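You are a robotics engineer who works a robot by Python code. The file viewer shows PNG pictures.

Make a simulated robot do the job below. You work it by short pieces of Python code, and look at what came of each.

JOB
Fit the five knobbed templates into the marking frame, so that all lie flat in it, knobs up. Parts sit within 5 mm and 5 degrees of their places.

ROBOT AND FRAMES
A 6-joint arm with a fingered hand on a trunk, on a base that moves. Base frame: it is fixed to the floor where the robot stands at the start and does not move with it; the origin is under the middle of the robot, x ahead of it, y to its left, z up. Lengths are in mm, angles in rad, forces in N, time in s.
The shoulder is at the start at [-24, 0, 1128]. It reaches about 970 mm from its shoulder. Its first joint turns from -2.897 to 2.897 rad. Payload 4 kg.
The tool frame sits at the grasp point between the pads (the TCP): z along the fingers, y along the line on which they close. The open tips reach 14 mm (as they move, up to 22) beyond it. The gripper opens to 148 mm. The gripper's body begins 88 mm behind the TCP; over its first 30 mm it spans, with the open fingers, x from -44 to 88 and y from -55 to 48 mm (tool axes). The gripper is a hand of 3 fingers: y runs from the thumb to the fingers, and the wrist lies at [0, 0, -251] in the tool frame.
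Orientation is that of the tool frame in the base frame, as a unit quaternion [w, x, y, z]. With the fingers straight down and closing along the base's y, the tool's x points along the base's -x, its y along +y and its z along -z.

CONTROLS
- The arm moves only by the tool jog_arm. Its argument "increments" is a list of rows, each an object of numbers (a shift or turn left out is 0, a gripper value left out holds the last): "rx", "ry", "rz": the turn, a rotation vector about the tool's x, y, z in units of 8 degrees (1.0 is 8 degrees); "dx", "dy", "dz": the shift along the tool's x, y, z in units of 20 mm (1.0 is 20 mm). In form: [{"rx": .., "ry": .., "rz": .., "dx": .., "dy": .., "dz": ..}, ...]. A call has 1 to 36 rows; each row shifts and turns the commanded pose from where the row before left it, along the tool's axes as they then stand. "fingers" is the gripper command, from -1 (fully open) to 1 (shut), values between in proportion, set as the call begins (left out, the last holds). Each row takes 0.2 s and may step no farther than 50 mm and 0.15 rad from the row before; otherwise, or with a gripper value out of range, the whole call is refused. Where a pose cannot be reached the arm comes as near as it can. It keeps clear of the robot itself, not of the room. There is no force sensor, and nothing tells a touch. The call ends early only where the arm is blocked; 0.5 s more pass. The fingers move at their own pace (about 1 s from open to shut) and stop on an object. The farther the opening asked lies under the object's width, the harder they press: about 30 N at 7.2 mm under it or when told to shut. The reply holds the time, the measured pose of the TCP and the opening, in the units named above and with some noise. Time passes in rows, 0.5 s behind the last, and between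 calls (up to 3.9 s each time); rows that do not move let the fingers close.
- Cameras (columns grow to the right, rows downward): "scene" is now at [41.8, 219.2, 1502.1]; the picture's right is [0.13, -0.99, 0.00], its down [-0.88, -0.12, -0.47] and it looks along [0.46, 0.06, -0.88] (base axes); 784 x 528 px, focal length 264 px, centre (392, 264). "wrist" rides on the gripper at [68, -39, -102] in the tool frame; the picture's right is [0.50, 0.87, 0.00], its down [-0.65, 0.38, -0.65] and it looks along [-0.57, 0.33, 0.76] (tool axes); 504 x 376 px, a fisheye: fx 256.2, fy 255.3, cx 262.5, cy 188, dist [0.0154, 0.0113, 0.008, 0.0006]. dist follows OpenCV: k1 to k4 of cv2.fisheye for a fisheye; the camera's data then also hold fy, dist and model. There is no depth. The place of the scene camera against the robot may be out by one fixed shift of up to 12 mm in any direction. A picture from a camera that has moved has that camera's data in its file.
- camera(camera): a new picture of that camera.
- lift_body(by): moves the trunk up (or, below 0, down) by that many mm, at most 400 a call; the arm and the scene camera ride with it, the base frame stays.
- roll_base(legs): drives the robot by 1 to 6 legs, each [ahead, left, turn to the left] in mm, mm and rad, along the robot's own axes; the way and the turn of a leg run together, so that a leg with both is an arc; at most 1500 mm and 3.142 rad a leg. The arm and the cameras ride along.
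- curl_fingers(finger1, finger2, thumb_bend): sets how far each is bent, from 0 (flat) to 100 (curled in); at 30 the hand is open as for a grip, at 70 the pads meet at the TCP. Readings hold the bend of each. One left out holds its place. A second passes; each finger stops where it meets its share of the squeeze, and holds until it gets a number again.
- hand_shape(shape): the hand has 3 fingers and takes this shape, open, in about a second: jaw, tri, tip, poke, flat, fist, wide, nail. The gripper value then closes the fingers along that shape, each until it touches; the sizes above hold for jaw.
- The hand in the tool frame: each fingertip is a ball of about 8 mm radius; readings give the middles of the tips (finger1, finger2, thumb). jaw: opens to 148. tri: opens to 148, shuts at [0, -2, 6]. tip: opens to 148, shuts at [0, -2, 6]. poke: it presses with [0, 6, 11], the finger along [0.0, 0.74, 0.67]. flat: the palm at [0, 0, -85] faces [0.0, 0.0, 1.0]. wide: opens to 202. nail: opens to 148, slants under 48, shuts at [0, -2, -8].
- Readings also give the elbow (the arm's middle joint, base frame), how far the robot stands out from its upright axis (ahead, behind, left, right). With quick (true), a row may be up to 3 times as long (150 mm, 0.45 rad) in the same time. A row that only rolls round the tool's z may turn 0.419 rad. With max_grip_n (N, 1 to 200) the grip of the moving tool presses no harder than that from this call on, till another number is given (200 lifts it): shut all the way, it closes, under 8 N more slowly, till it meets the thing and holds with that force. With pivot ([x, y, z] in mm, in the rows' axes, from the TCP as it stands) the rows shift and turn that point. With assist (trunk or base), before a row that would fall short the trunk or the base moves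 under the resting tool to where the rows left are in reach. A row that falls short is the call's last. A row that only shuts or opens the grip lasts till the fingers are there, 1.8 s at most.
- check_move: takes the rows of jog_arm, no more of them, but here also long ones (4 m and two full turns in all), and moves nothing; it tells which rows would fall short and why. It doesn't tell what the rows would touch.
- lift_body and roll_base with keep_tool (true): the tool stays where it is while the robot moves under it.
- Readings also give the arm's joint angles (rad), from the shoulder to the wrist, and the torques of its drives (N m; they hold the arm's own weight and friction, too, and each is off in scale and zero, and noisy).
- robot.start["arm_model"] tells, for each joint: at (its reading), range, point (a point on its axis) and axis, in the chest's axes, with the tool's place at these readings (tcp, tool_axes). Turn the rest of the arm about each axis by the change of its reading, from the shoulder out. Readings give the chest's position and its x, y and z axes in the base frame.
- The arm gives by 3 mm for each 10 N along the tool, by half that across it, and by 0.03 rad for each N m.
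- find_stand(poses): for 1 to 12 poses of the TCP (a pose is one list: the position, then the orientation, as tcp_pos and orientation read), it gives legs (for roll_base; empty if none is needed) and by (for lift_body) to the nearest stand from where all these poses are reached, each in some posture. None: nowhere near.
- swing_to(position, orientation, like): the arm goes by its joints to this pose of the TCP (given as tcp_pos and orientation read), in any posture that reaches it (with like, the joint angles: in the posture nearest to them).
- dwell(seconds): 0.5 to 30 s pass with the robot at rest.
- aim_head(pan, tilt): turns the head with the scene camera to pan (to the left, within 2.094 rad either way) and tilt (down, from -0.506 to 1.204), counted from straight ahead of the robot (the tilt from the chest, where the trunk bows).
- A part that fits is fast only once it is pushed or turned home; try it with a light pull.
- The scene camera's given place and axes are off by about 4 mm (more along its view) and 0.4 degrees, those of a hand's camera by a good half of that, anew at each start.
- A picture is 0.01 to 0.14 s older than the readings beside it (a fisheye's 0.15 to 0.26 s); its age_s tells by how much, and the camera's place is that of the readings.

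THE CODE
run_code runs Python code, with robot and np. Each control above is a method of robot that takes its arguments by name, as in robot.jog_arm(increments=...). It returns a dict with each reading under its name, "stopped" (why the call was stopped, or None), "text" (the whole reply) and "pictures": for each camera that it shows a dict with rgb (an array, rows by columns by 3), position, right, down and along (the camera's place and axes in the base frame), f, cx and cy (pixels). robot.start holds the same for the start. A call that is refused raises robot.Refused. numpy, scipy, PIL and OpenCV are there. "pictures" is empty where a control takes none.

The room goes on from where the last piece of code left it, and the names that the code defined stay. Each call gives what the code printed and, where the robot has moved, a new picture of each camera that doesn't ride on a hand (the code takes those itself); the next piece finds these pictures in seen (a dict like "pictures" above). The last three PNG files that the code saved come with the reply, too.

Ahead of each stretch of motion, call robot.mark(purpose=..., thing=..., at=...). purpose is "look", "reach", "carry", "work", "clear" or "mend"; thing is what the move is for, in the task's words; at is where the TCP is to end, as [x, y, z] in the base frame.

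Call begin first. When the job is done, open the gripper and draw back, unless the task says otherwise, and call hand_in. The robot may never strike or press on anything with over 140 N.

Request:
begin()

```text
The code runs in /workdir/runs/start0.
clock: 0.0
tcp_pos: [359.2, -199.9, 1186.1]
orientation: [0.001, 0.0, 1.0, 0.0]
gripper_width: 147.8
shape: jaw
bend: [30.0, 30.0, 30.0]
fingertips: [[71.0, 41.1, 6.2], [-70.8, 41.1, 6.3], [0.1, -81.8, 5.7]]
joint angles: [0.529, 0.021, 0.0, 1.712, 0.068, 1.295, -2.115]
joint torques: [0.46, -11.01, 0.46, -11.14, -0.02, 0.01, 0.06]
elbow: [62.1, -24.5, 1494.1]
trunk travel left (down, up): [-277.0, 39.0]
robot x, y, heading: [-3.5, -2.0, -0.001]
stands out: [442.0, 276.0, 339.0, 290.0]
chest position: [-52.5, -0.4, 1133.0]
chest axes: [[0.9916, 0.0, -0.1295], [0.0, 1.0, 0.0], [0.1295, 0.0, 0.9916]]
head pan, tilt: [0.131, 1.086]
at 0 s; pictures: scene
```

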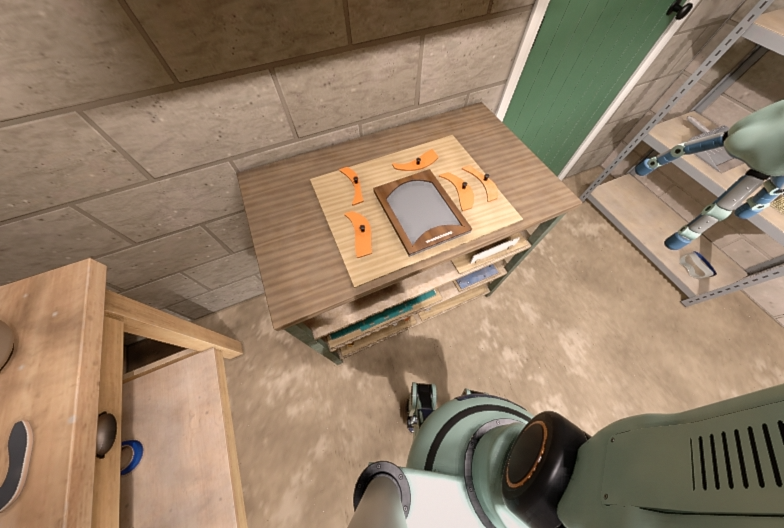

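```python
import numpy as np, cv2, json
from PIL import Image
s=robot.start
for k,v in s.items():
    if k not in('pictures',): print(k, v)
p=s['pictures']['scene']
print({k:v for k,v in p.items() if k!='rgb'})
im=Image.fromarray(p['rgb'])
im.crop((300,120,540,300)).resize((1440,1080),Image.BICUBIC).save('z.png')
```

```text
stopped None
text clock: 0.0
tcp_pos: [359.2, -199.9, 1186.1]
orientation: [0.001, 0.0, 1.0, 0.0]
gripper_width: 147.8
shape: jaw
bend: [30.0, 30.0, 30.0]
fingertips: [[71.0, 41.1, 6.2], [-70.8, 41.1, 6.3], [0.1, -81.8, 5.7]]
joint angles: [0.529, 0.021, 0.0, 1.712, 0.068, 1.295, -2.115]
joint torques: [0.46, -11.01, 0.46, -11.14, -0.02, 0.01, 0.06]
elbow: [62.1, -24.5, 1494.1]
trunk travel left (down, up): [-277.0, 39.0]
robot x, y, heading: [-3.5, -2.0, -0.001]
stands out: [442.0, 276.0, 339.0, 290.0]
chest position: [-52.5, -0.4, 1133.0]
chest axes: [[0.9916, 0.0, -0.1295], [0.0, 1.0, 0.0], [0.1295, 0.0, 0.9916]]
head pan, tilt: [0.131, 1.086]
clock 0.0
tcp_pos [359.2, -199.9, 1186.1]
orientation [0.001, 0.0, 1.0, 0.0]
gripper_width 147.8
shape jaw
bend [30.0, 30.0, 30.0]
fingertips [[71.0, 41.1, 6.2], [-70.8, 41.1, 6.3], [0.1, -81.8, 5.7]]
joint angles [0.529, 0.021, 0.0, 1.712, 0.068, 1.295, -2.115]
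joint torques [0.46, -11.01, 0.46, -11.14, -0.02, 0.01, 0.06]
elbow [62.1, -24.5, 1494.1]
trunk travel left (down, up) [-277.0, 39.0]
robot x, y, heading [-3.5, -2.0, -0.001]
stands out [442.0, 276.0, 339.0, 290.0]
chest position [-52.5, -0.4, 1133.0]
chest axes [[0.9916, 0.0, -0.1295], [0.0, 1.0, 0.0], [0.1295, 0.0, 0.9916]]
head pan, tilt [0.131, 1.086]
arm_model {'at': [0.52953, 0.02182, 0.0, 1.71199, 0.06824, 1.29573, -2.11534], 'range': [[-2.86234, 2.86234], [-1.46608, 2.05949], [0.0, 0.0], [0.03491, 2.56563], [-2.86234, 2.86234], [-2.00713, 2.00713], [-3.00197, 3.00197]], 'point': [[30.0, 0.0, -167.5], [30.0, 0.0, 0.0], [32.1, -1.2, 112.3], [69.9, -23.3, 373.5], [169.4, -81.6, 393.1], [369.5, -198.7, 354.9], [378.6, -198.7, 285.5]], 'axis': [[0.0, 0.0, -1.0], [0.5051, 0.8631, 0.0], [0.0, 0.0, 0.0], [0.5051, 0.8631, 0.0], [0.8516, -0.4984, -0.1622], [0.5135, 0.8555, 0.0673], [0.13, -0.0001, -0.9915]], 'slides': [False, False, False, False, False, False, False], 'tcp': [402.1, -198.7, 106.4], 'tool_axes': [[-0.9915, -0.0002, -0.13], [-0.0002, 1.0, -0.0001], [0.13, -0.0001, -0.9915]]}
{'position': array([  41.8,  219.2, 1502.1]), 'right': array([ 0.131 , -0.9914,  0.    ]), 'down': array([-0.8769, -0.1159, -0.4666]), 'along': array([ 0.4626,  0.0611, -0.8845]), 'f': 263.9, 'cx': 392.0, 'cy': 264.0, 'age_s': 0.084}
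at 0 s; pictures: z.png
```

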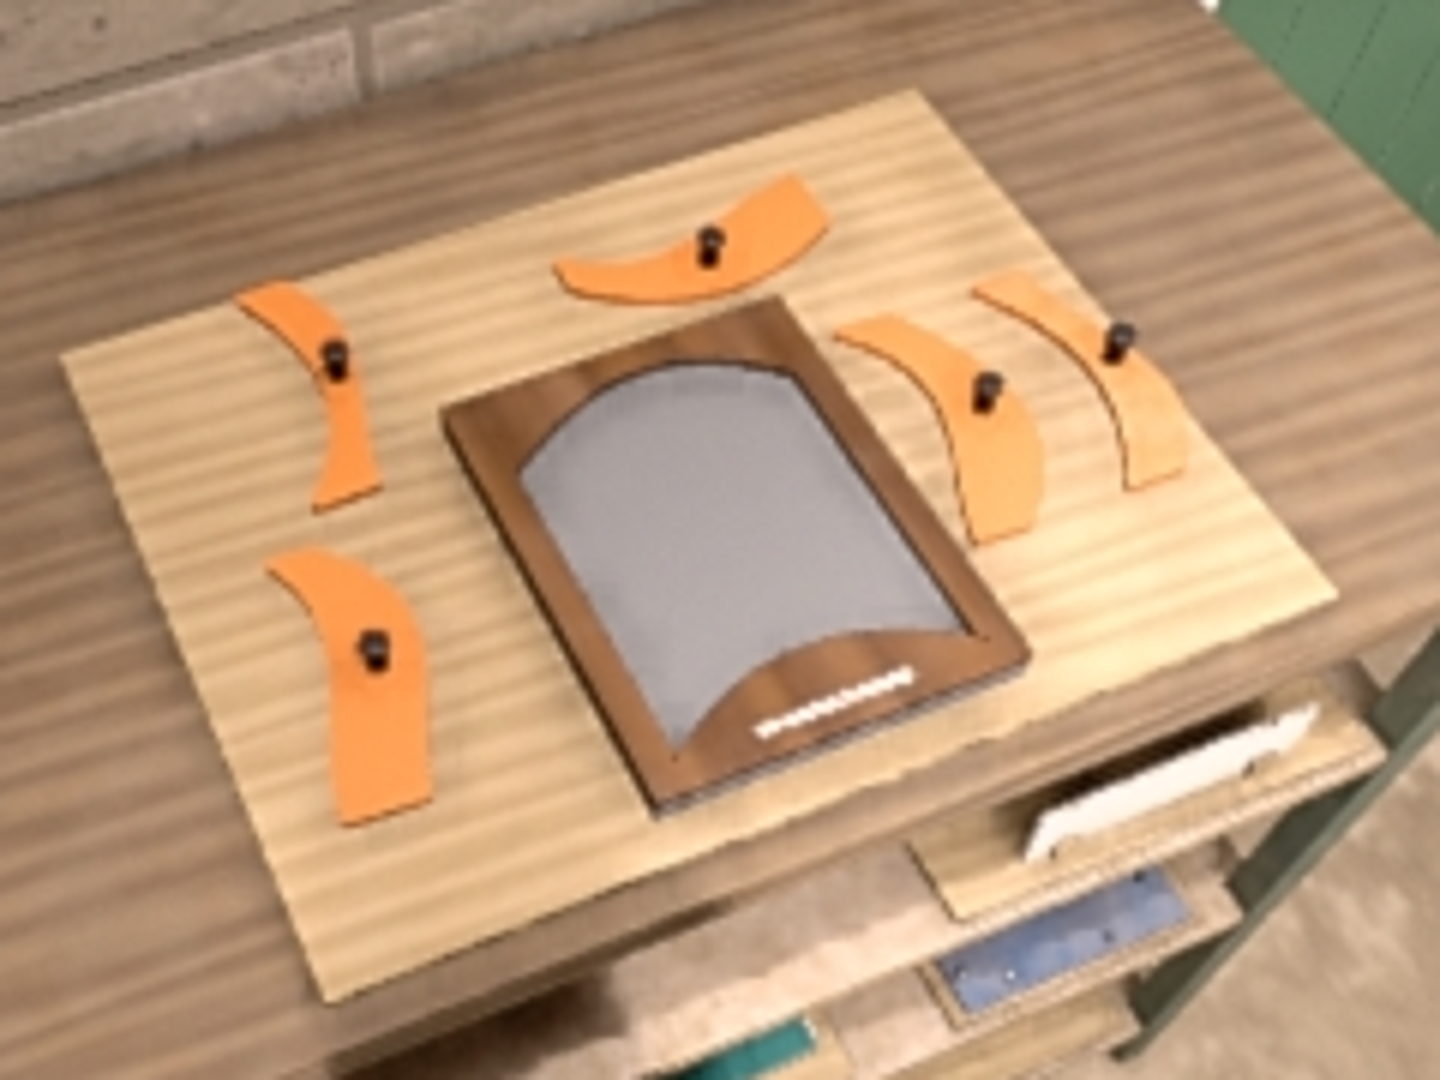

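```python
r=robot.camera(camera='wrist')
print(r['text'])
w0=r['pictures']['wrist']
print({k:v for k,v in w0.items() if k!='rgb'})
Image.fromarray(w0['rgb']).resize((1008,752),Image.BICUBIC).save('w.png')
sc=[robot.camera(camera='scene')['pictures']['scene'] for i in range(6)]
for q in sc: print({k:v for k,v in q.items() if k!='rgb'})
avg=np.mean([q['rgb'].astype(float) for q in sc],0)
S0=dict(sc[0]); S0['rgb']=avg
Image.fromarray(avg.astype(np.uint8)).resize((1568,1056),Image.BICUBIC).save('s.png')
```

```text
taken
{'position': array([ 290.2, -238.7, 1287.3]), 'right': array([-5.008e-01,  8.656e-01,  3.000e-04]), 'down': array([0.6542, 0.3783, 0.6549]), 'along': array([ 0.5668,  0.3281, -0.7557]), 'f': 256.2, 'cx': 262.5, 'cy': 188.0, 'fy': 255.3, 'dist': array([0.0154, 0.0113, 0.008 , 0.0006]), 'model': 'fisheye', 'age_s': 0.251}
{'position': array([  41.8,  219.2, 1502.1]), 'right': array([ 0.131 , -0.9914,  0.    ]), 'down': array([-0.8769, -0.1159, -0.4666]), 'along': array([ 0.4626,  0.0611, -0.8845]), 'f': 263.9, 'cx': 392.0, 'cy': 264.0, 'age_s': 0.084}
{'position': array([  41.8,  219.2, 1502.1]), 'right': array([ 0.131 , -0.9914,  0.    ]), 'down': array([-0.8769, -0.1159, -0.4666]), 'along': array([ 0.4626,  0.0611, -0.8845]), 'f': 263.9, 'cx': 392.0, 'cy': 264.0, 'age_s': 0.084}
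{'position': array([  41.8,  219.2, 1502.1]), 'right': array([ 0.131 , -0.9914,  0.    ]), 'down': array([-0.8769, -0.1159, -0.4666]), 'along': array([ 0.4626,  0.0611, -0.8845]), 'f': 263.9, 'cx': 392.0, 'cy': 264.0, 'age_s': 0.084}
{'position': array([  41.8,  219.2, 1502.1]), 'right': array([ 0.131 , -0.9914,  0.    ]), 'down': array([-0.8769, -0.1159, -0.4666]), 'along': array([ 0.4626,  0.0611, -0.8845]), 'f': 263.9, 'cx': 392.0, 'cy': 264.0, 'age_s': 0.084}
{'position': array([  41.8,  219.2, 1502.1]), 'right': array([ 0.131 , -0.9914,  0.    ]), 'down': array([-0.8769, -0.1159, -0.4666]), 'along': array([ 0.4626,  0.0611, -0.8845]), 'f': 263.9, 'cx': 392.0, 'cy': 264.0, 'age_s': 0.084}
{'position': array([  41.8,  219.2, 1502.1]), 'right': array([ 0.131 , -0.9914,  0.    ]), 'down': array([-0.8769, -0.1159, -0.4666]), 'along': array([ 0.4626,  0.0611, -0.8845]), 'f': 263.9, 'cx': 392.0, 'cy': 264.0, 'age_s': 0.084}
at 0 s; pictures: w.png, s.png
```

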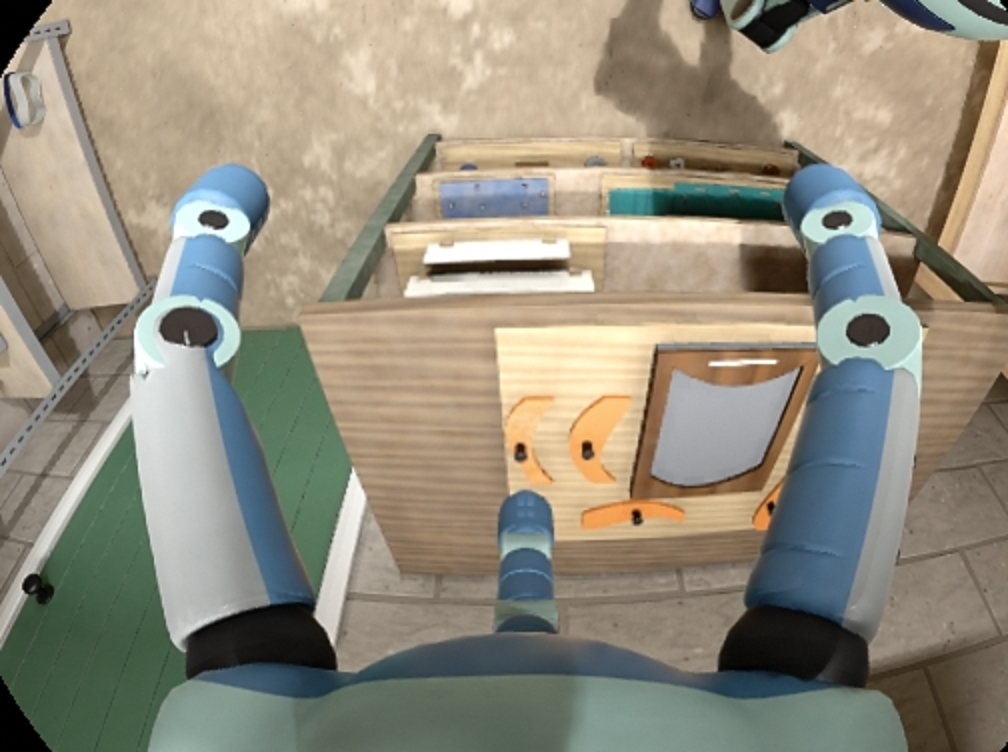

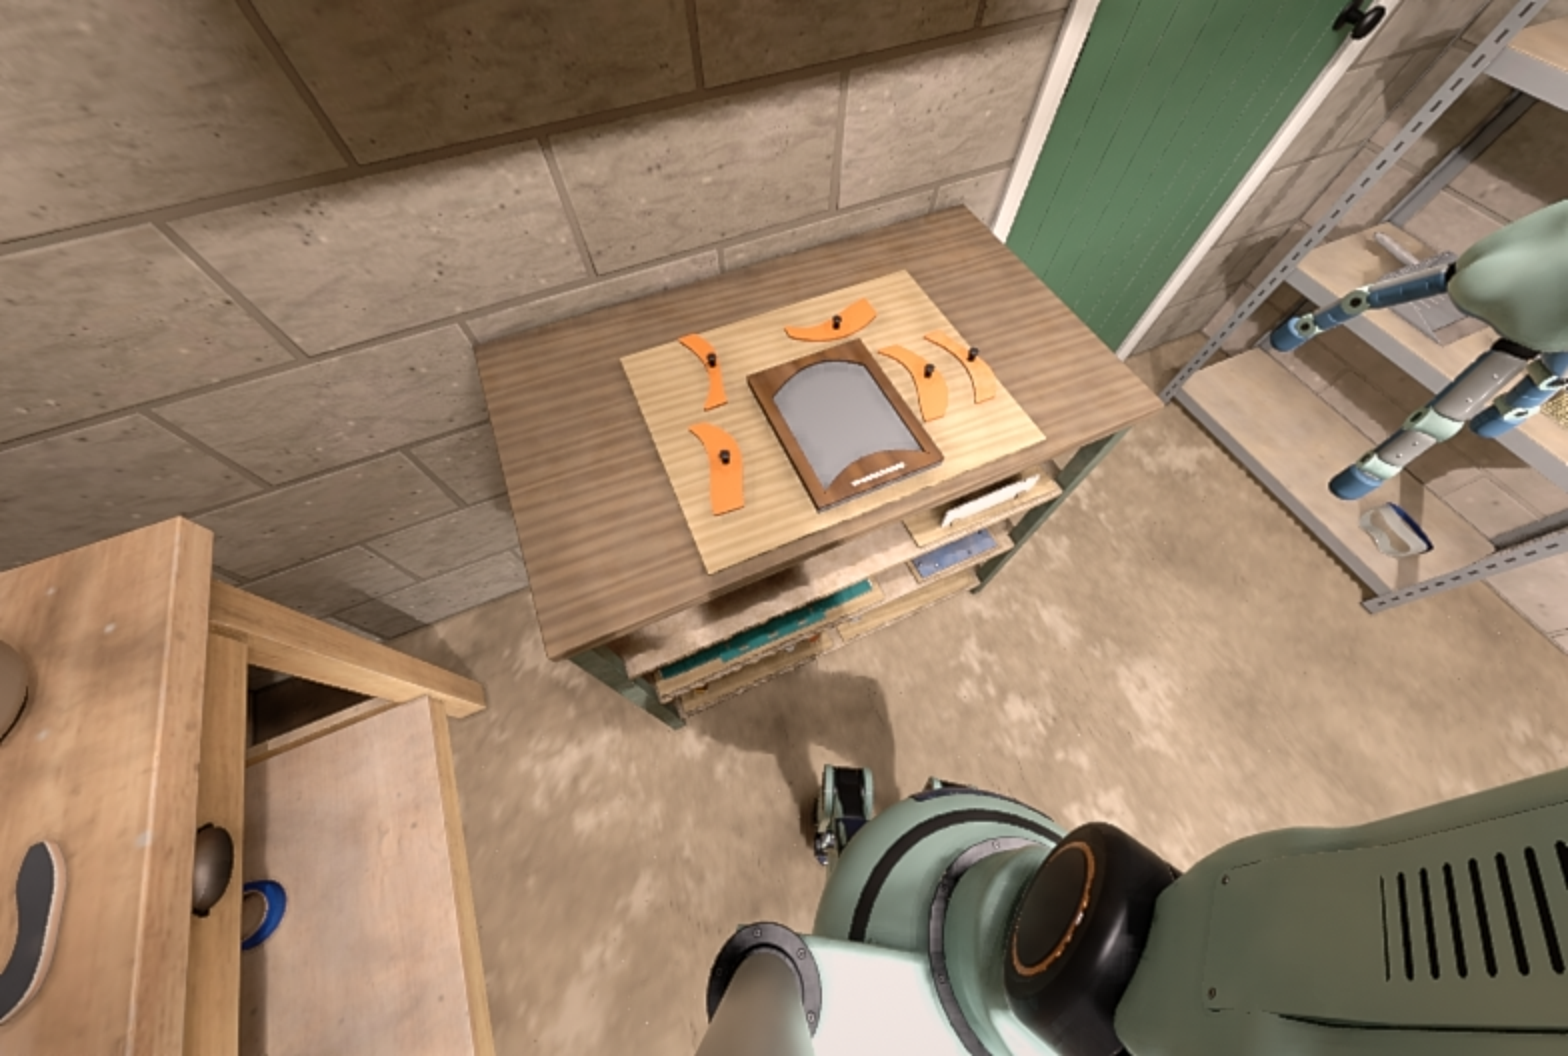

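```python
from scipy.spatial.transform import Rotation as Rot
from scipy.optimize import least_squares, minimize
def camR(c):
    R=np.stack([c['right'],c['down'],c['along']],1).astype(float)
    U,_,Vt=np.linalg.svd(R); return U@Vt
def rays(c,uv):
    uv=np.atleast_2d(np.array(uv,float))
    x=(uv[:,0]-c['cx'])/c['f']; y=(uv[:,1]-c['cy'])/c.get('fy',c['f'])
    if c.get('model')=='fisheye':
        td=np.hypot(x,y); k=c['dist']; t=td.copy()
        for i in range(20):
            f=t*(1+k[0]*t**2+k[1]*t**4+k[2]*t**6+k[3]*t**8)-td
            t-=f/(1+3*k[0]*t**2+5*k[1]*t**4+7*k[2]*t**6+9*k[3]*t**8)
        sc_=np.sin(t)/np.maximum(td,1e-9)
        d=np.stack([x*sc_,y*sc_,np.cos(t)],1)
    else:
        d=np.stack([x,y,np.ones_like(x)],1); d/=np.linalg.norm(d,axis=1)[:,None]
    return d@camR(c).T
def proj(c,P):
    P=np.atleast_2d(np.array(P,float))
    q=(P-c['position'])@camR(c)
    if c.get('model')=='fisheye':
        r=np.hypot(q[:,0],q[:,1]); t=np.arctan2(r,q[:,2]); k=c['dist']
        td=t*(1+k[0]*t**2+k[1]*t**4+k[2]*t**6+k[3]*t**8)
        s=td/np.maximum(r,1e-9)
        return np.stack([c['cx']+c['f']*q[:,0]*s,c['cy']+c['fy']*q[:,1]*s],1)
    return np.stack([c['cx']+c['f']*q[:,0]/q[:,2],c['cy']+c['f']*q[:,1]/q[:,2]],1)
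def onz(c,uv,z):
    d=rays(c,uv); t=(z-c['position'][2])/d[:,2]
    return c['position']+d*t[:,None]
def tri(obs):
    A=np.zeros((3,3));b=np.zeros(3)
    for c,uv in obs:
        d=rays(c,uv)[0]; M=np.eye(3)-np.outer(d,d); A+=M; b+=M@c['position']
    P=np.linalg.solve(A,b)
    return P,[np.round(proj(c,P)[0]-np.array(uv),2) for c,uv in obs]
def crop(c,box,k,name):
    im=Image.fromarray(np.clip(c['rgb'],0,255).astype(np.uint8)).crop(box)
    im.resize((im.width*k,im.height*k),Image.BICUBIC).save(name)
ws=[robot.camera(camera='wrist')['pictures']['wrist'] for i in range(6)]
W0=dict(ws[0]); W0['rgb']=np.mean([q['rgb'].astype(float) for q in ws],0)
crop(W0,(230,150,430,290),7,'w.png')
crop(S0,(300,120,540,300),6,'z.png')
print(np.std([q['rgb'].astype(float) for q in ws],0).mean(), np.std([q['rgb'].astype(float) for q in sc],0).mean())
```

```text
2.773380049998265 0.6613478411298431
at 0 s; pictures: w.png, z.png
```

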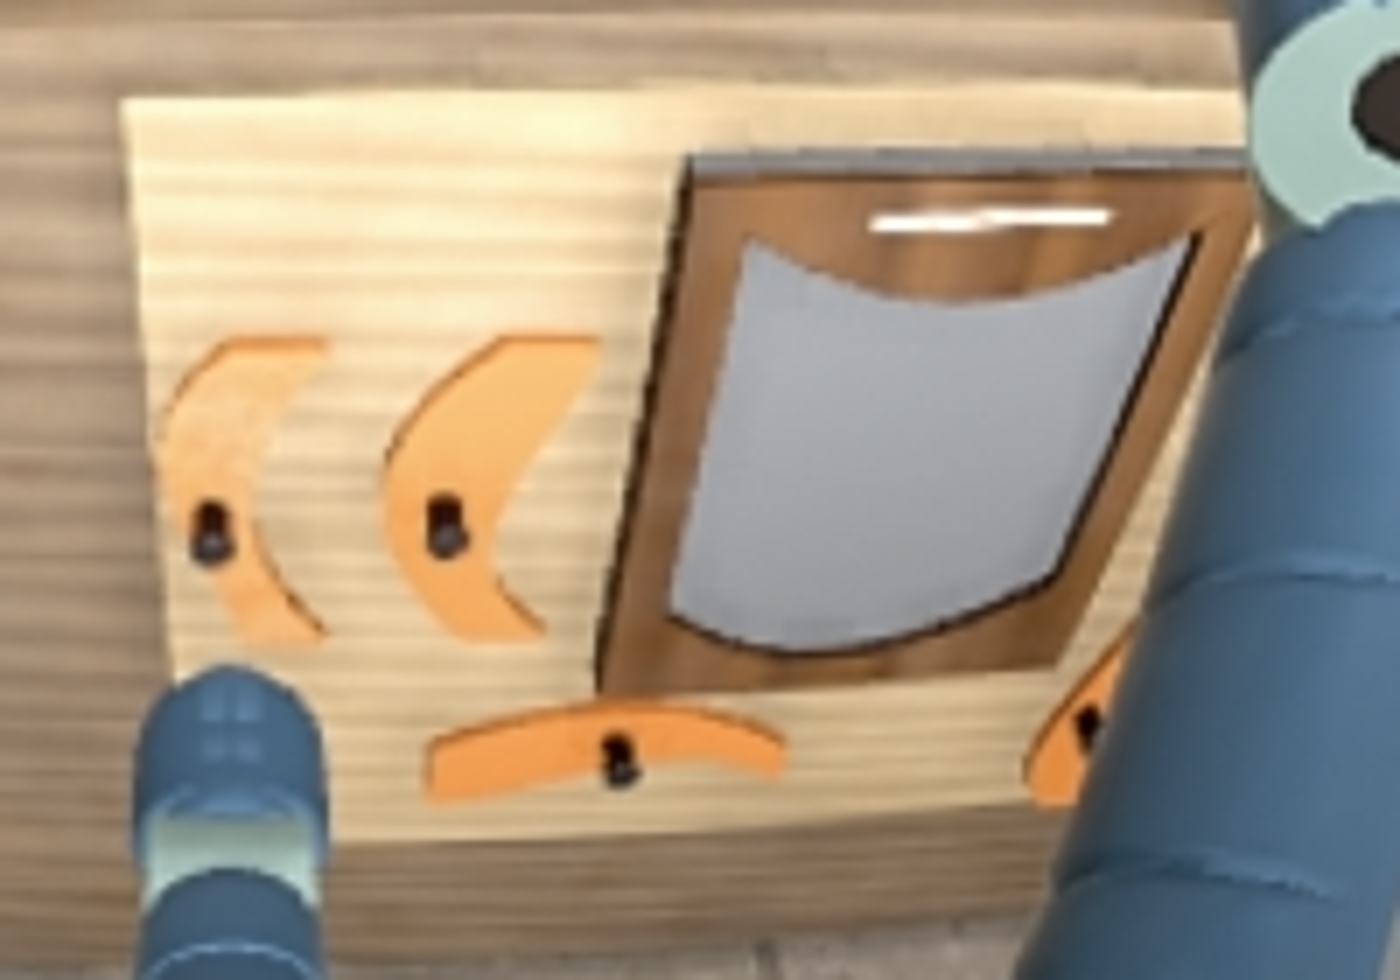

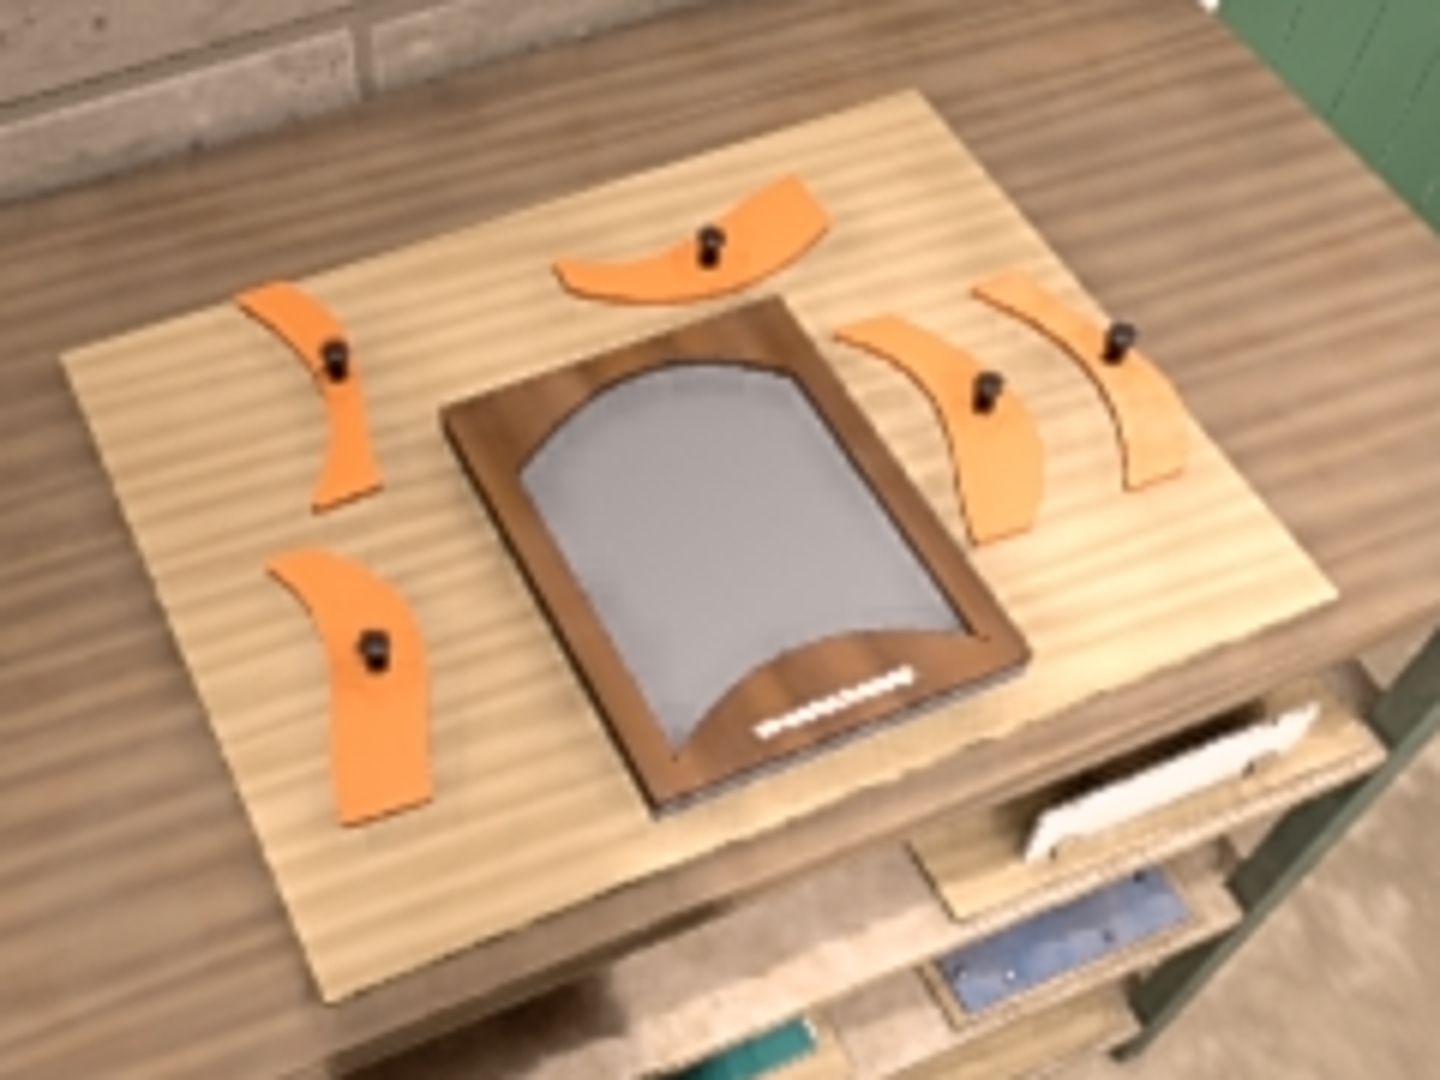

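```python
zs=lambda x,y:(300+x/6,120+y/6)
zw=lambda x,y:(230+x/7,150+y/7)
pairs={'board corner':((1338,596),(120,98)),
'frame near right top':((1030,655),(690,182)),
'frame far right top':((778,295),(602,697)),
'frame far left top':((441,411),(1057,666)),
'in near right':((980,635),(748,236)),
'in near left':((676,760),(1203,230)),
'knobE top':((1122,334),(212,549)),
'knobD top':((990,382),(447,542)),
'knobC top':((711,238),(621,773)),
'E c1':((1127,490),(330,343)),
'D c1':((975,546),(602,343)),
'D c2':((833,335),(545,636)),
}
for k,(a,b) in pairs.items():
    P,e=tri([(S0,zs(*a)),(W0,zw(*b))]); print(k,P.round(1),e)
```

```text
board corner [ 578.  -110.3  856. ] [array([0.02, 1.56]), array([-0.54,  2.18])]
frame near right top [508.6  48.3 872. ] [array([0.11, 1.79]), array([-0.58,  2.34])]
frame far right top [726.4 185.5 878.9] [array([-0.16,  1.69]), array([-0.54,  1.76])]
frame far left top [620.5 354.1 878.9] [array([0.01, 1.4 ]), array([-0.39,  1.37])]
in near right [512.5  73.7 878.2] [array([0.09, 1.8 ]), array([-0.59,  2.31])]
in near left [427.4 212.  876. ] [array([0.11, 1.05]), array([-0.32,  1.22])]
knobE top [718.8   1.3 881.4] [array([-0.26,  1.69]), array([-0.62,  1.97])]
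knobD top [673.8  71.2 882.1] [array([-0.17,  1.73]), array([-0.6 ,  2.01])]
knobC top [763.1 225.6 882. ] [array([-0.15,  1.5 ]), array([-0.47,  1.5 ])]
E c1 [628.9  -5.2 860.8] [array([-0.09,  1.72]), array([-0.6 ,  2.17])]
D c1 [581.8  73.  861.7] [array([-0.01,  1.44]), array([-0.48,  1.78])]
D c2 [718.3 152.6 863.6] [array([-0.12,  1.31]), array([-0.43,  1.41])]
at 0 s; pictures: none, as the robot has not moved
```

```python
def ortho(c,z,org,ex,ey,size,res,interp=cv2.INTER_CUBIC):
    # image right = ex, image down = ey ; org = top-left (xy)
    W,H=int(size[0]*res),int(size[1]*res)
    u,v=np.meshgrid((np.arange(W)+.5)/res,(np.arange(H)+.5)/res)
    xy=np.array(org)+u[...,None]*np.array(ex)+v[...,None]*np.array(ey)
    P=np.concatenate([xy.reshape(-1,2),np.full((W*H,1),z)],1)
    uv=(proj(c,P)-.5).reshape(H,W,2).astype(np.float32)
    return cv2.remap(c['rgb'].astype(np.float32),uv[...,0],uv[...,1],interp)
def save(a,n): Image.fromarray(np.clip(a,0,255).astype(np.uint8)).save(n)
B=onz(S0,[zs(1338,596),zs(917,88),zs(60,357),zs(330,1003)],860); print(B.round(1))
for i in range(4):
    d=B[(i+1)%4]-B[i]; print(np.linalg.norm(d),np.degrees(np.arctan2(d[1],d[0])))
T=onz(S0,[(581,204),(481,103),(238,173),(275,329)],858); print(T.round(1))
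a=np.radians(31.5); up=np.array([np.cos(a),np.sin(a)]); rt=np.array([np.sin(a),-np.cos(a)])
org=B[2,:2]+up*20-rt*20
o=ortho(S0,862,org,rt,-up,(600,450),2.5); save(o,'o.png')
o=ortho(W0,862,org,rt,-up,(600,450),2.5); save(o,'o2.png')
```

```text
[[ 580.7 -108.7  860. ]
 [ 945.   110.9  860. ]
 [ 655.6  574.1  860. ]
 [ 296.6  351.   860. ]]
425.4179389585688 31.0821779610601
546.2041722385948 122.00336633961237
422.6345987654899 -148.1394133577872
540.42478292814 -58.28603416913908
[[ 667.2 -296.   858. ]
 [1160.4    1.7  858. ]
 [ 654.6  824.1  858. ]
 [ 163.3  523.5  858. ]]
at 0 s; pictures: o.png, o2.png
```

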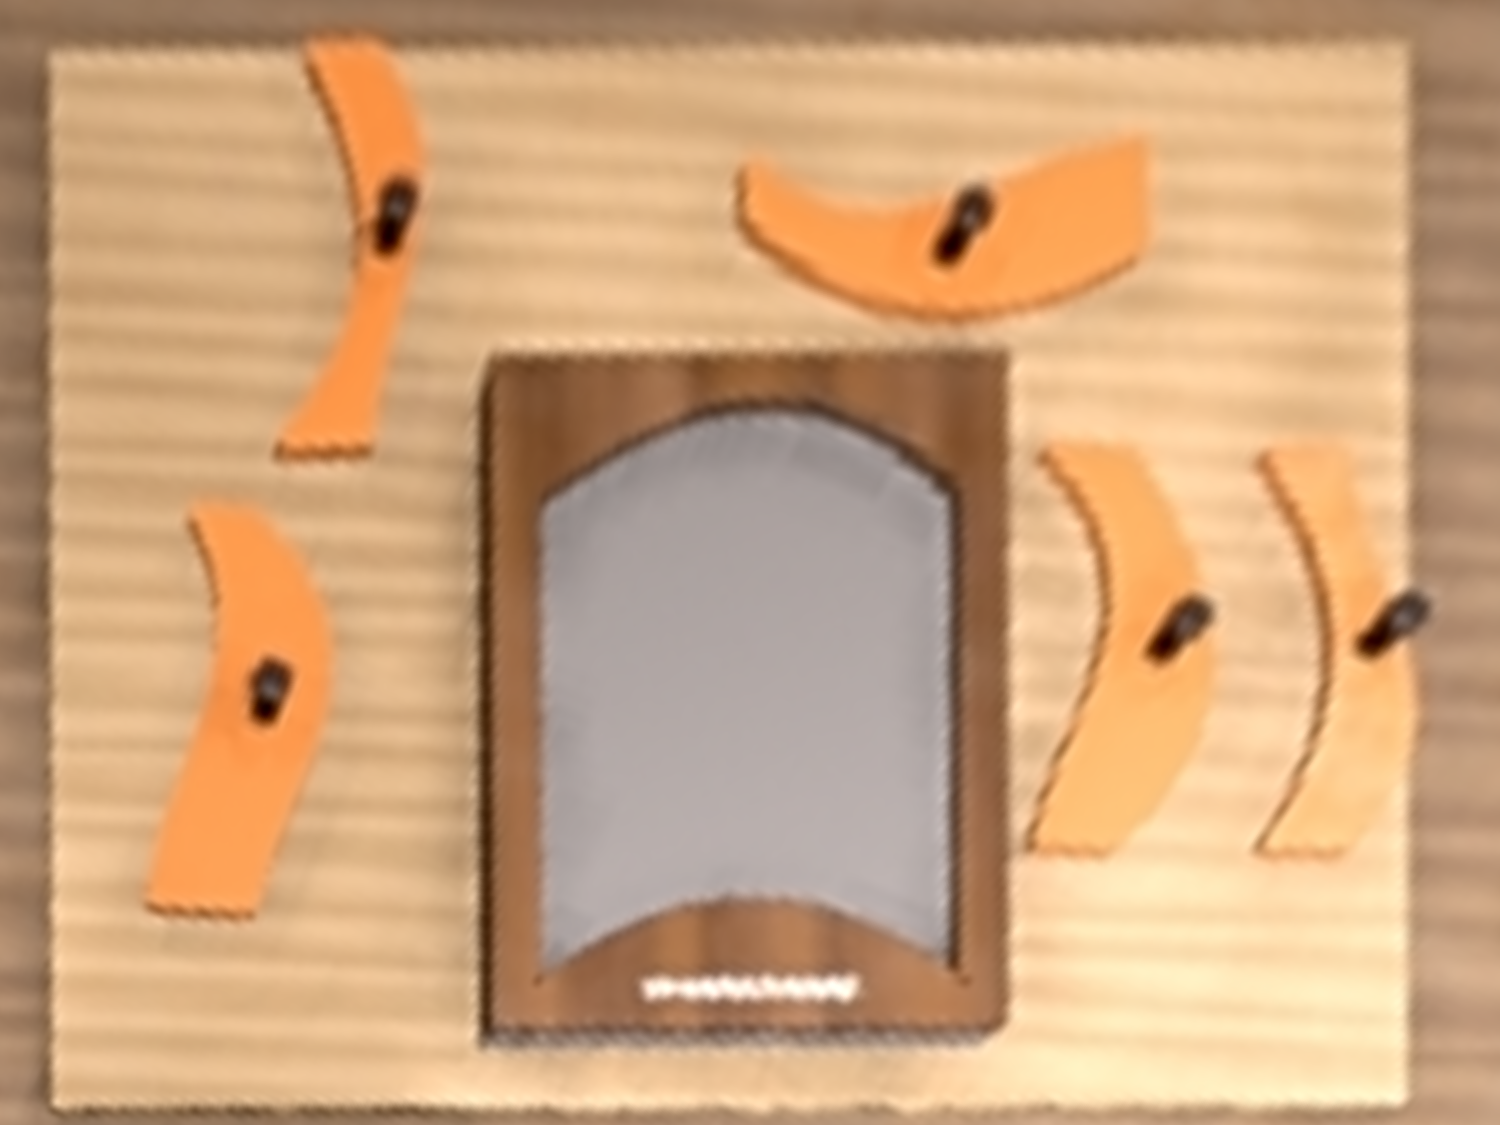

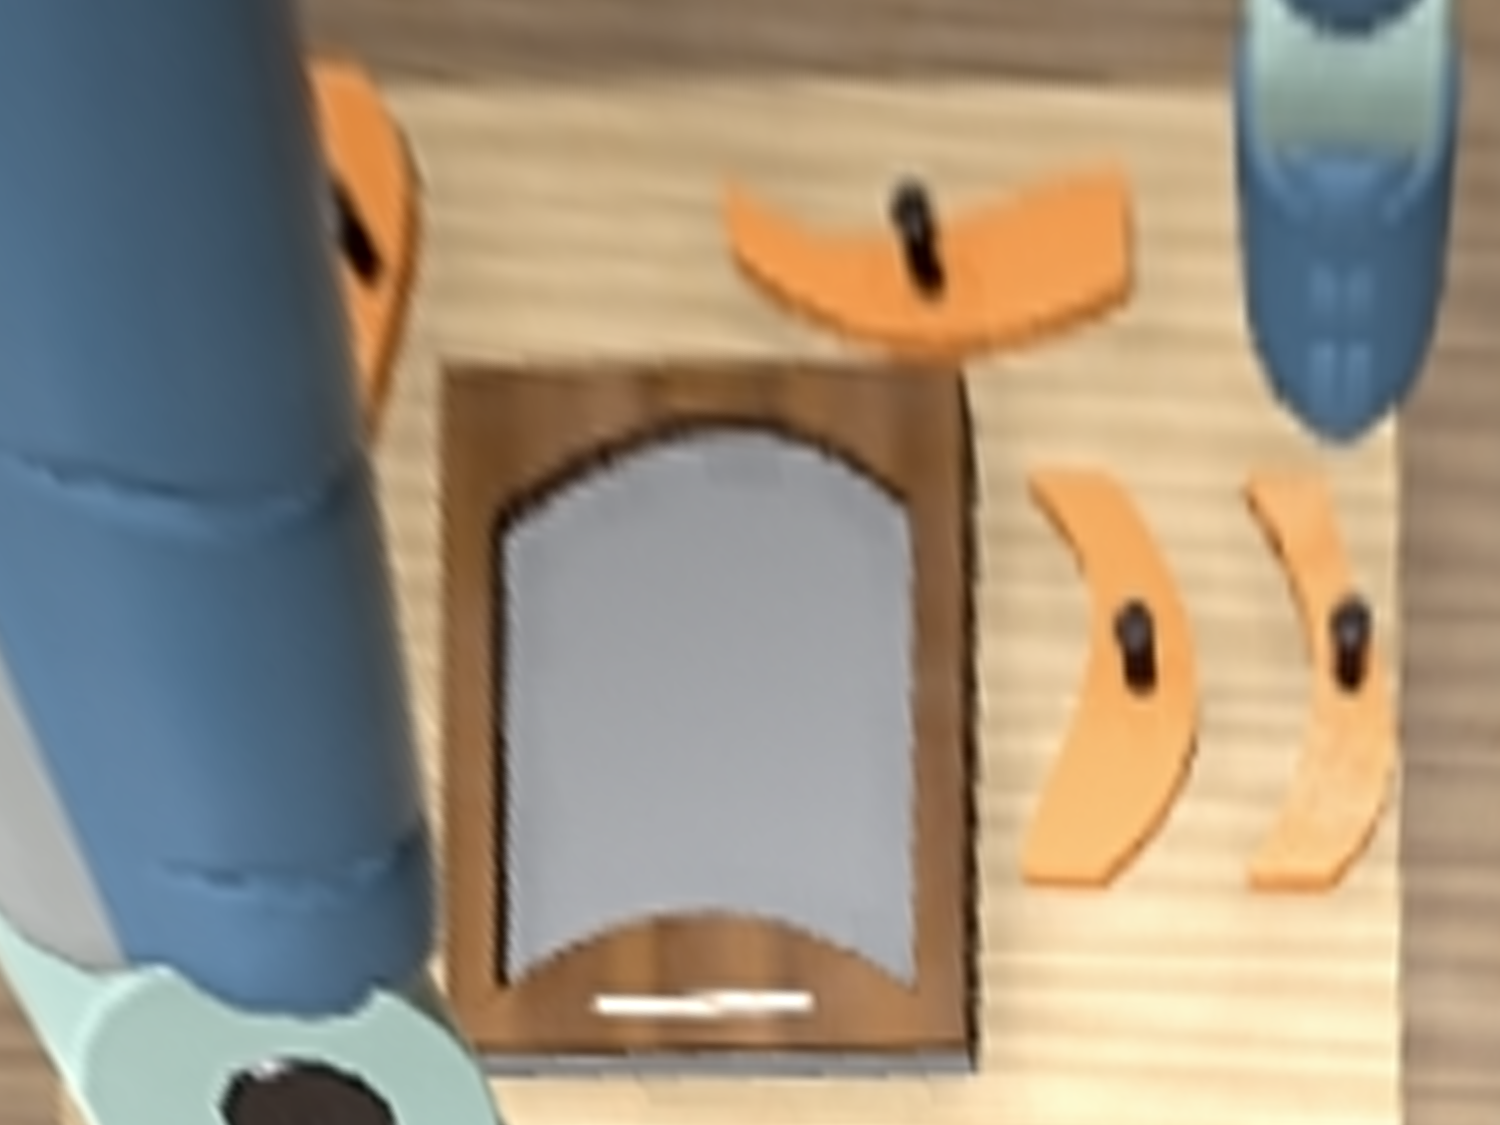

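```python
res=4
o=ortho(S0,862,org,rt,-up,(600,450),res)
R_,G_,B_=o[...,0],o[...,1],o[...,2]
score=(R_-B_)/(R_+1)
save(np.clip((score-0.2)*400,0,255),'m.png')
m=((score>0.50)&(R_>190)).astype(np.uint8)
n,lab,st,cen=cv2.connectedComponentsWithStats(m)
for i in range(n):
    if st[i,4]>5000: print(i,st[i],cen[i]/res)
```

```text
0 [      0       0    2400    1800 3866080] [299.83188333 228.21780156]
1 [  484    61   203   307 31904] [148.38313378  45.78382021]
6 [  1174    216    670    309 120536] [386.18018683  95.26986129]
9 [  437   351   236   373 37648] [142.51467541 142.93540161]
12 [  1645    708    298    662 103354] [449.24093649 262.5431188 ]
13 [ 2008   717   231   471 37556] [533.19231281 222.28133987]
15 [   229    794    310    680 119286] [ 97.94976359 287.51271943]
at 0 s; pictures: none, as the robot has not moved
```

View /workdir/runs/start0/m.png

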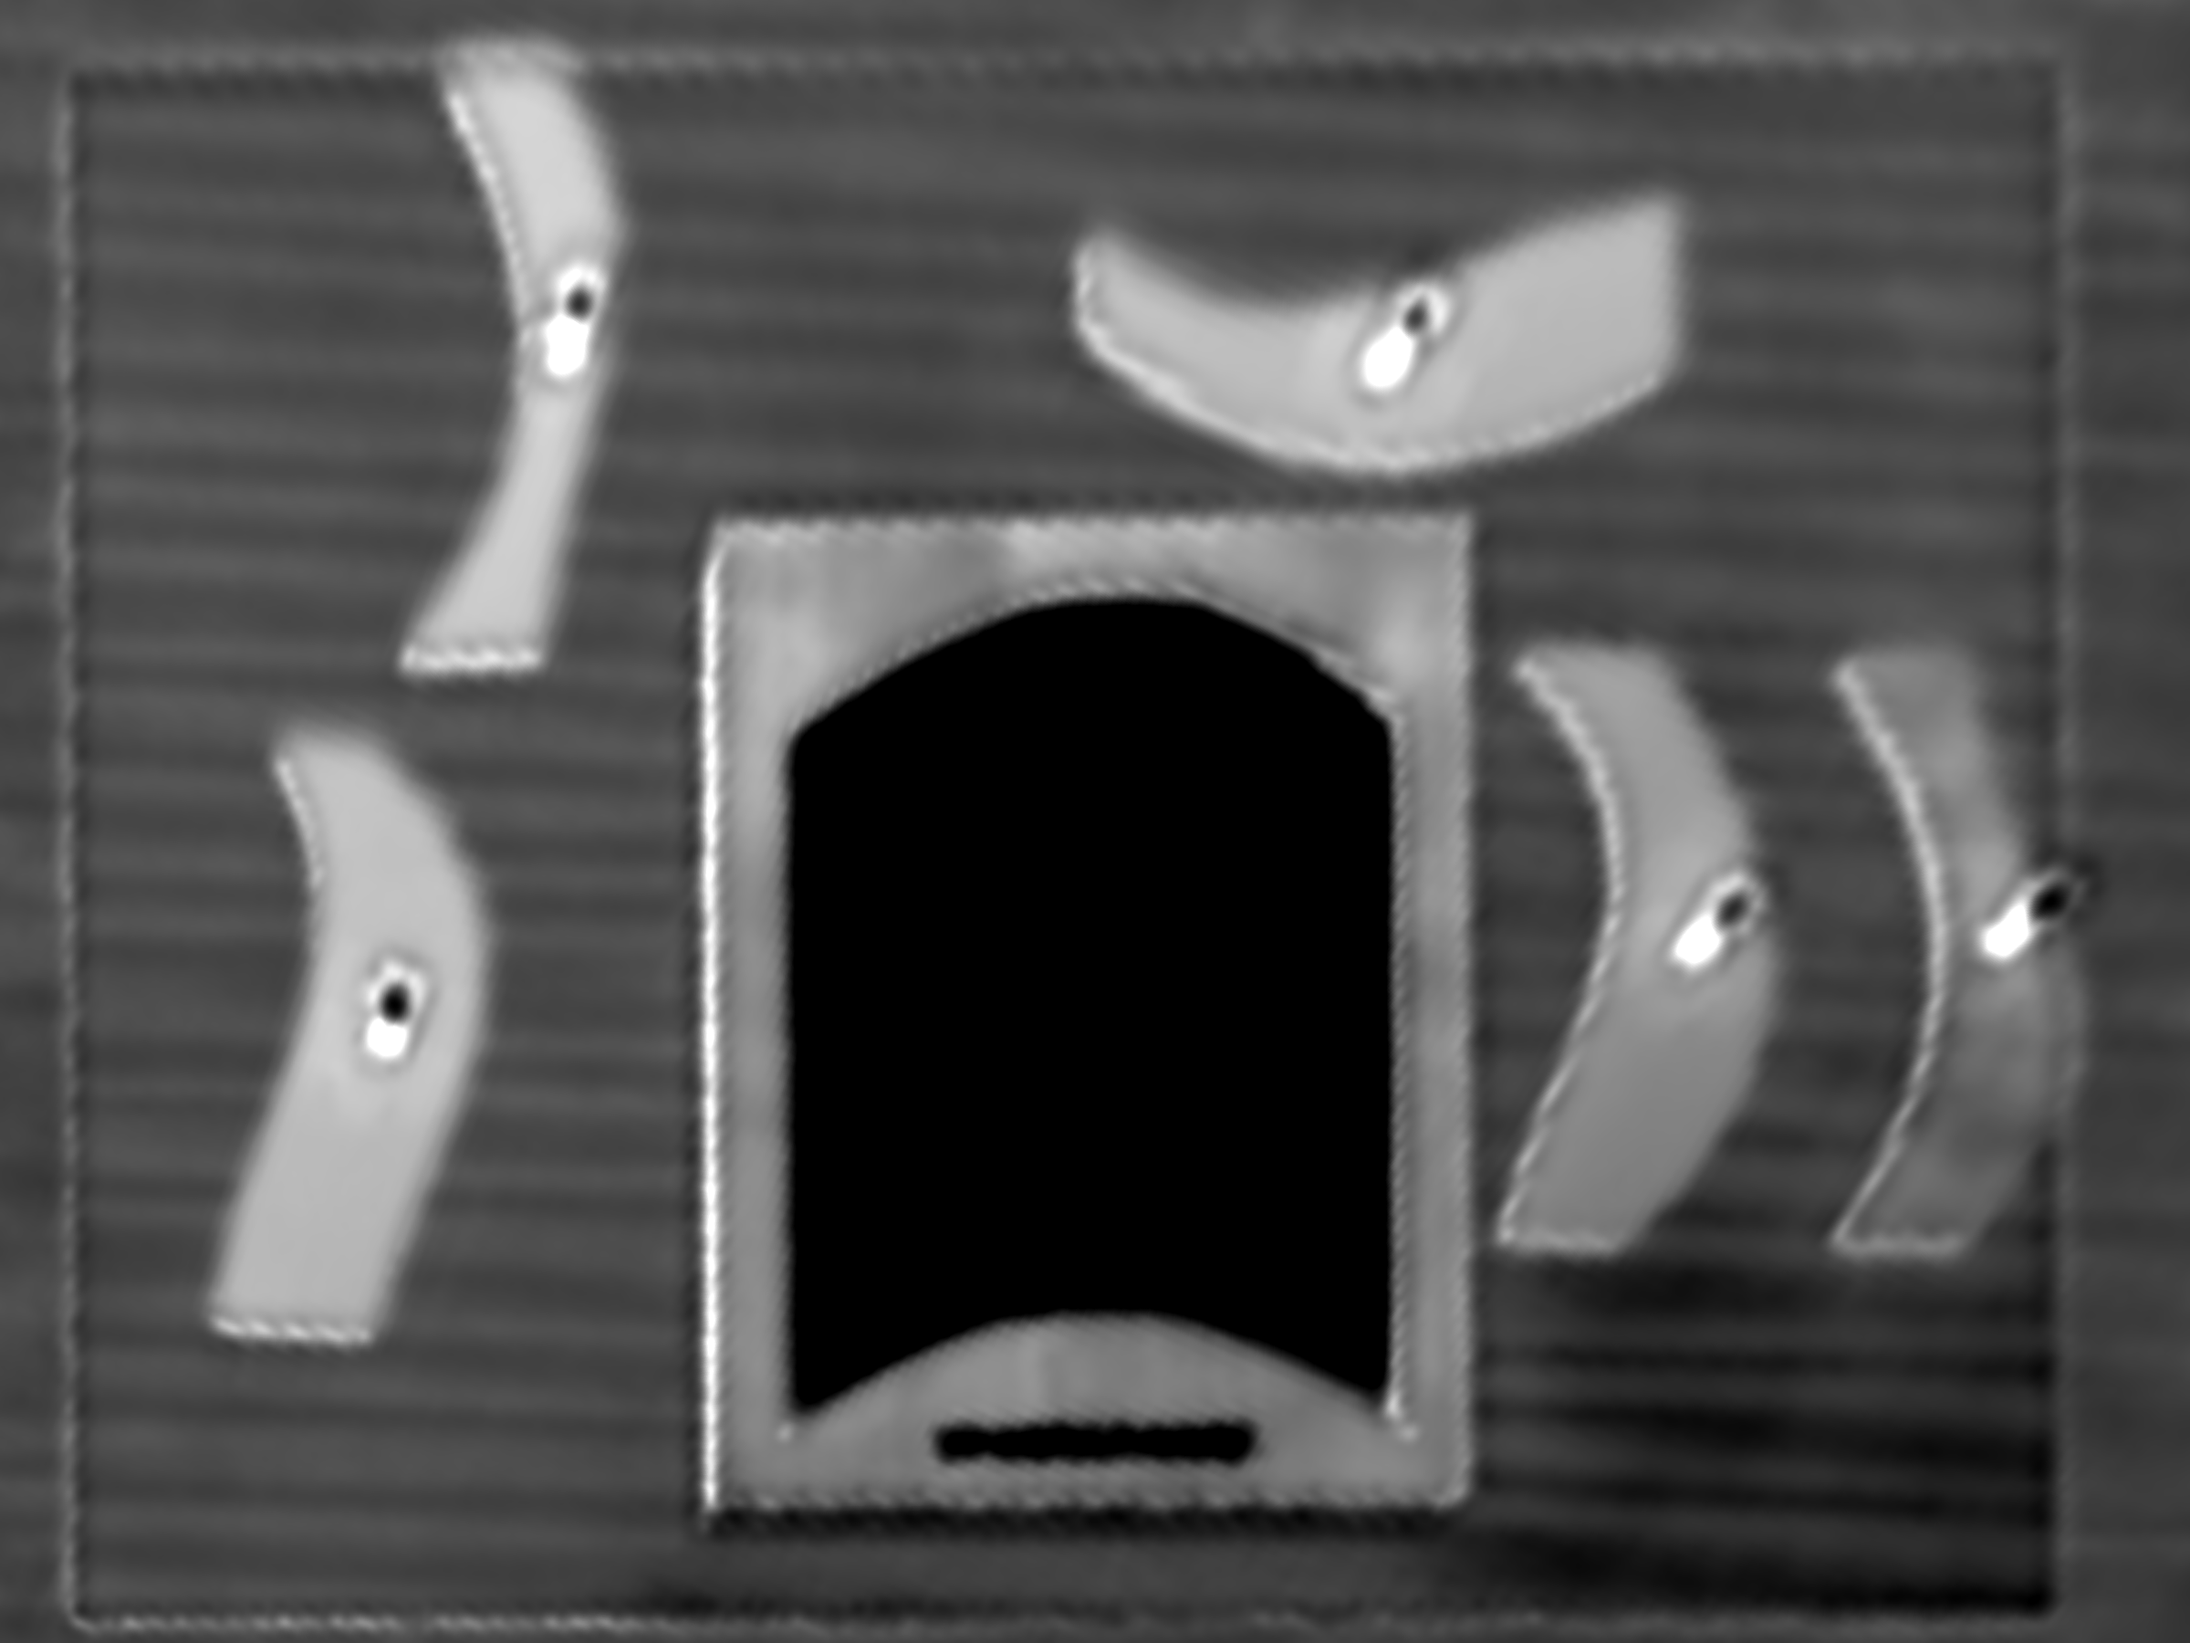

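```python
def o2b(x,y,r=2.5): return org+rt*x/r-up*y/r
K={'A':o2b(390,240),'B':o2b(265,708),'C':o2b(948,248),'D':o2b(1162,648),'E':o2b(1372,640)}
slots=[o2b(745,850),o2b(745,470)]
lf=-rt
for k,v in K.items(): print(k,v.round(0),(v@up).round(),(v@lf).round())
for v in slots: print(v.round(),v@up,v@lf)
print('table',T[:,:2]@up,T[:,:2]@lf)
for z in (0,100,200,300): print(z,onz(S0,[(423,382),(470,388),(450,400)],z).round())
print('legs',onz(S0,[(340,363),(488,296)],0).round(), onz(S0,[(340,363),(488,296)],0)[:,:2]@up)
print('bench', onz(S0,[(243,352)],0).round(), onz(S0,[(90,259)],900).round())
print('shelf', onz(S0,[(686,305),(583,200)],0).round())
def Rpsi(psi):
    # tool down, wrist camera looks toward azimuth psi (deg)
    return Rot.from_euler('z',psi-30,degrees=True)*Rot.from_quat([0,1,0,0])
def q_of(R):
    q=R.as_quat(); return [float(q[3]),float(q[0]),float(q[1]),float(q[2])]
def R_of(q): return Rot.from_quat([q[1],q[2],q[3],q[0]])
poses=[]
for k,v in K.items():
    psi=31.5-(180 if k=='C' else 90)
    poses.append([float(v[0]),float(v[1]),880.]+q_of(Rpsi(psi)))
for v in slots: poses.append([float(v[0]),float(v[1]),890.]+q_of(Rpsi(31.5)))
r=robot.find_stand(poses=poses); print(r)
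```

```text
A [662. 418.] 783.0 11.0
B [476. 363.] 596.0 61.0
C [776. 226.] 780.0 -212.0
D [684.  70.] 620.0 -298.0
E [731.  -0.] 623.0 -382.0
[528. 170.] 538.9023719804633 -131.0491640666181
[658. 249.] 690.9023719804632 -131.0491640666181
table [414.22526044 990.30787599 988.78765587 412.73795678] [-600.94313264 -604.85914311  360.63680689  360.99995085]
0 [[ 160.   72.    0.]
 [ 163. -171.    0.]
 [  95.  -70.    0.]]
100 [[ 152.   82.  100.]
 [ 155. -145.  100.]
 [  91.  -51.  100.]]
200 [[ 144.   92.  200.]
 [ 147. -119.  200.]
 [  87.  -31.  200.]]
300 [[136. 101. 300.]
 [139. -93. 300.]
 [ 84. -12. 300.]]
legs [[ 195.  521.    0.]
 [ 687. -281.    0.]] [438.26616338 438.34404561]
bench [[ 181. 1060.    0.]] [[ 268. 1043.  900.]]
shelf [[  783. -1447.     0.]
 [ 1541. -1004.     0.]]
{'stopped': None, 'text': 'legs: [[150.0, 0.0, 0.0]]\nby: 0.0', 'legs': [[150.0, 0.0, 0.0]], 'by': 0.0, 'pictures': {}}
at 0 s; pictures: scene
```

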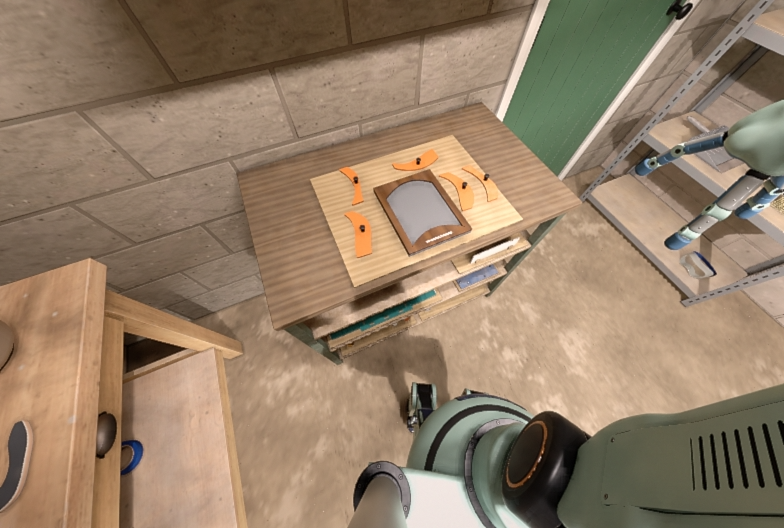

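```python
crop(S0,(340,340,580,528),5,'z.png')
crop(W0,(320,0,504,60),7,'w.png')
```

```text
at 0 s; pictures: z.png, w.png
```

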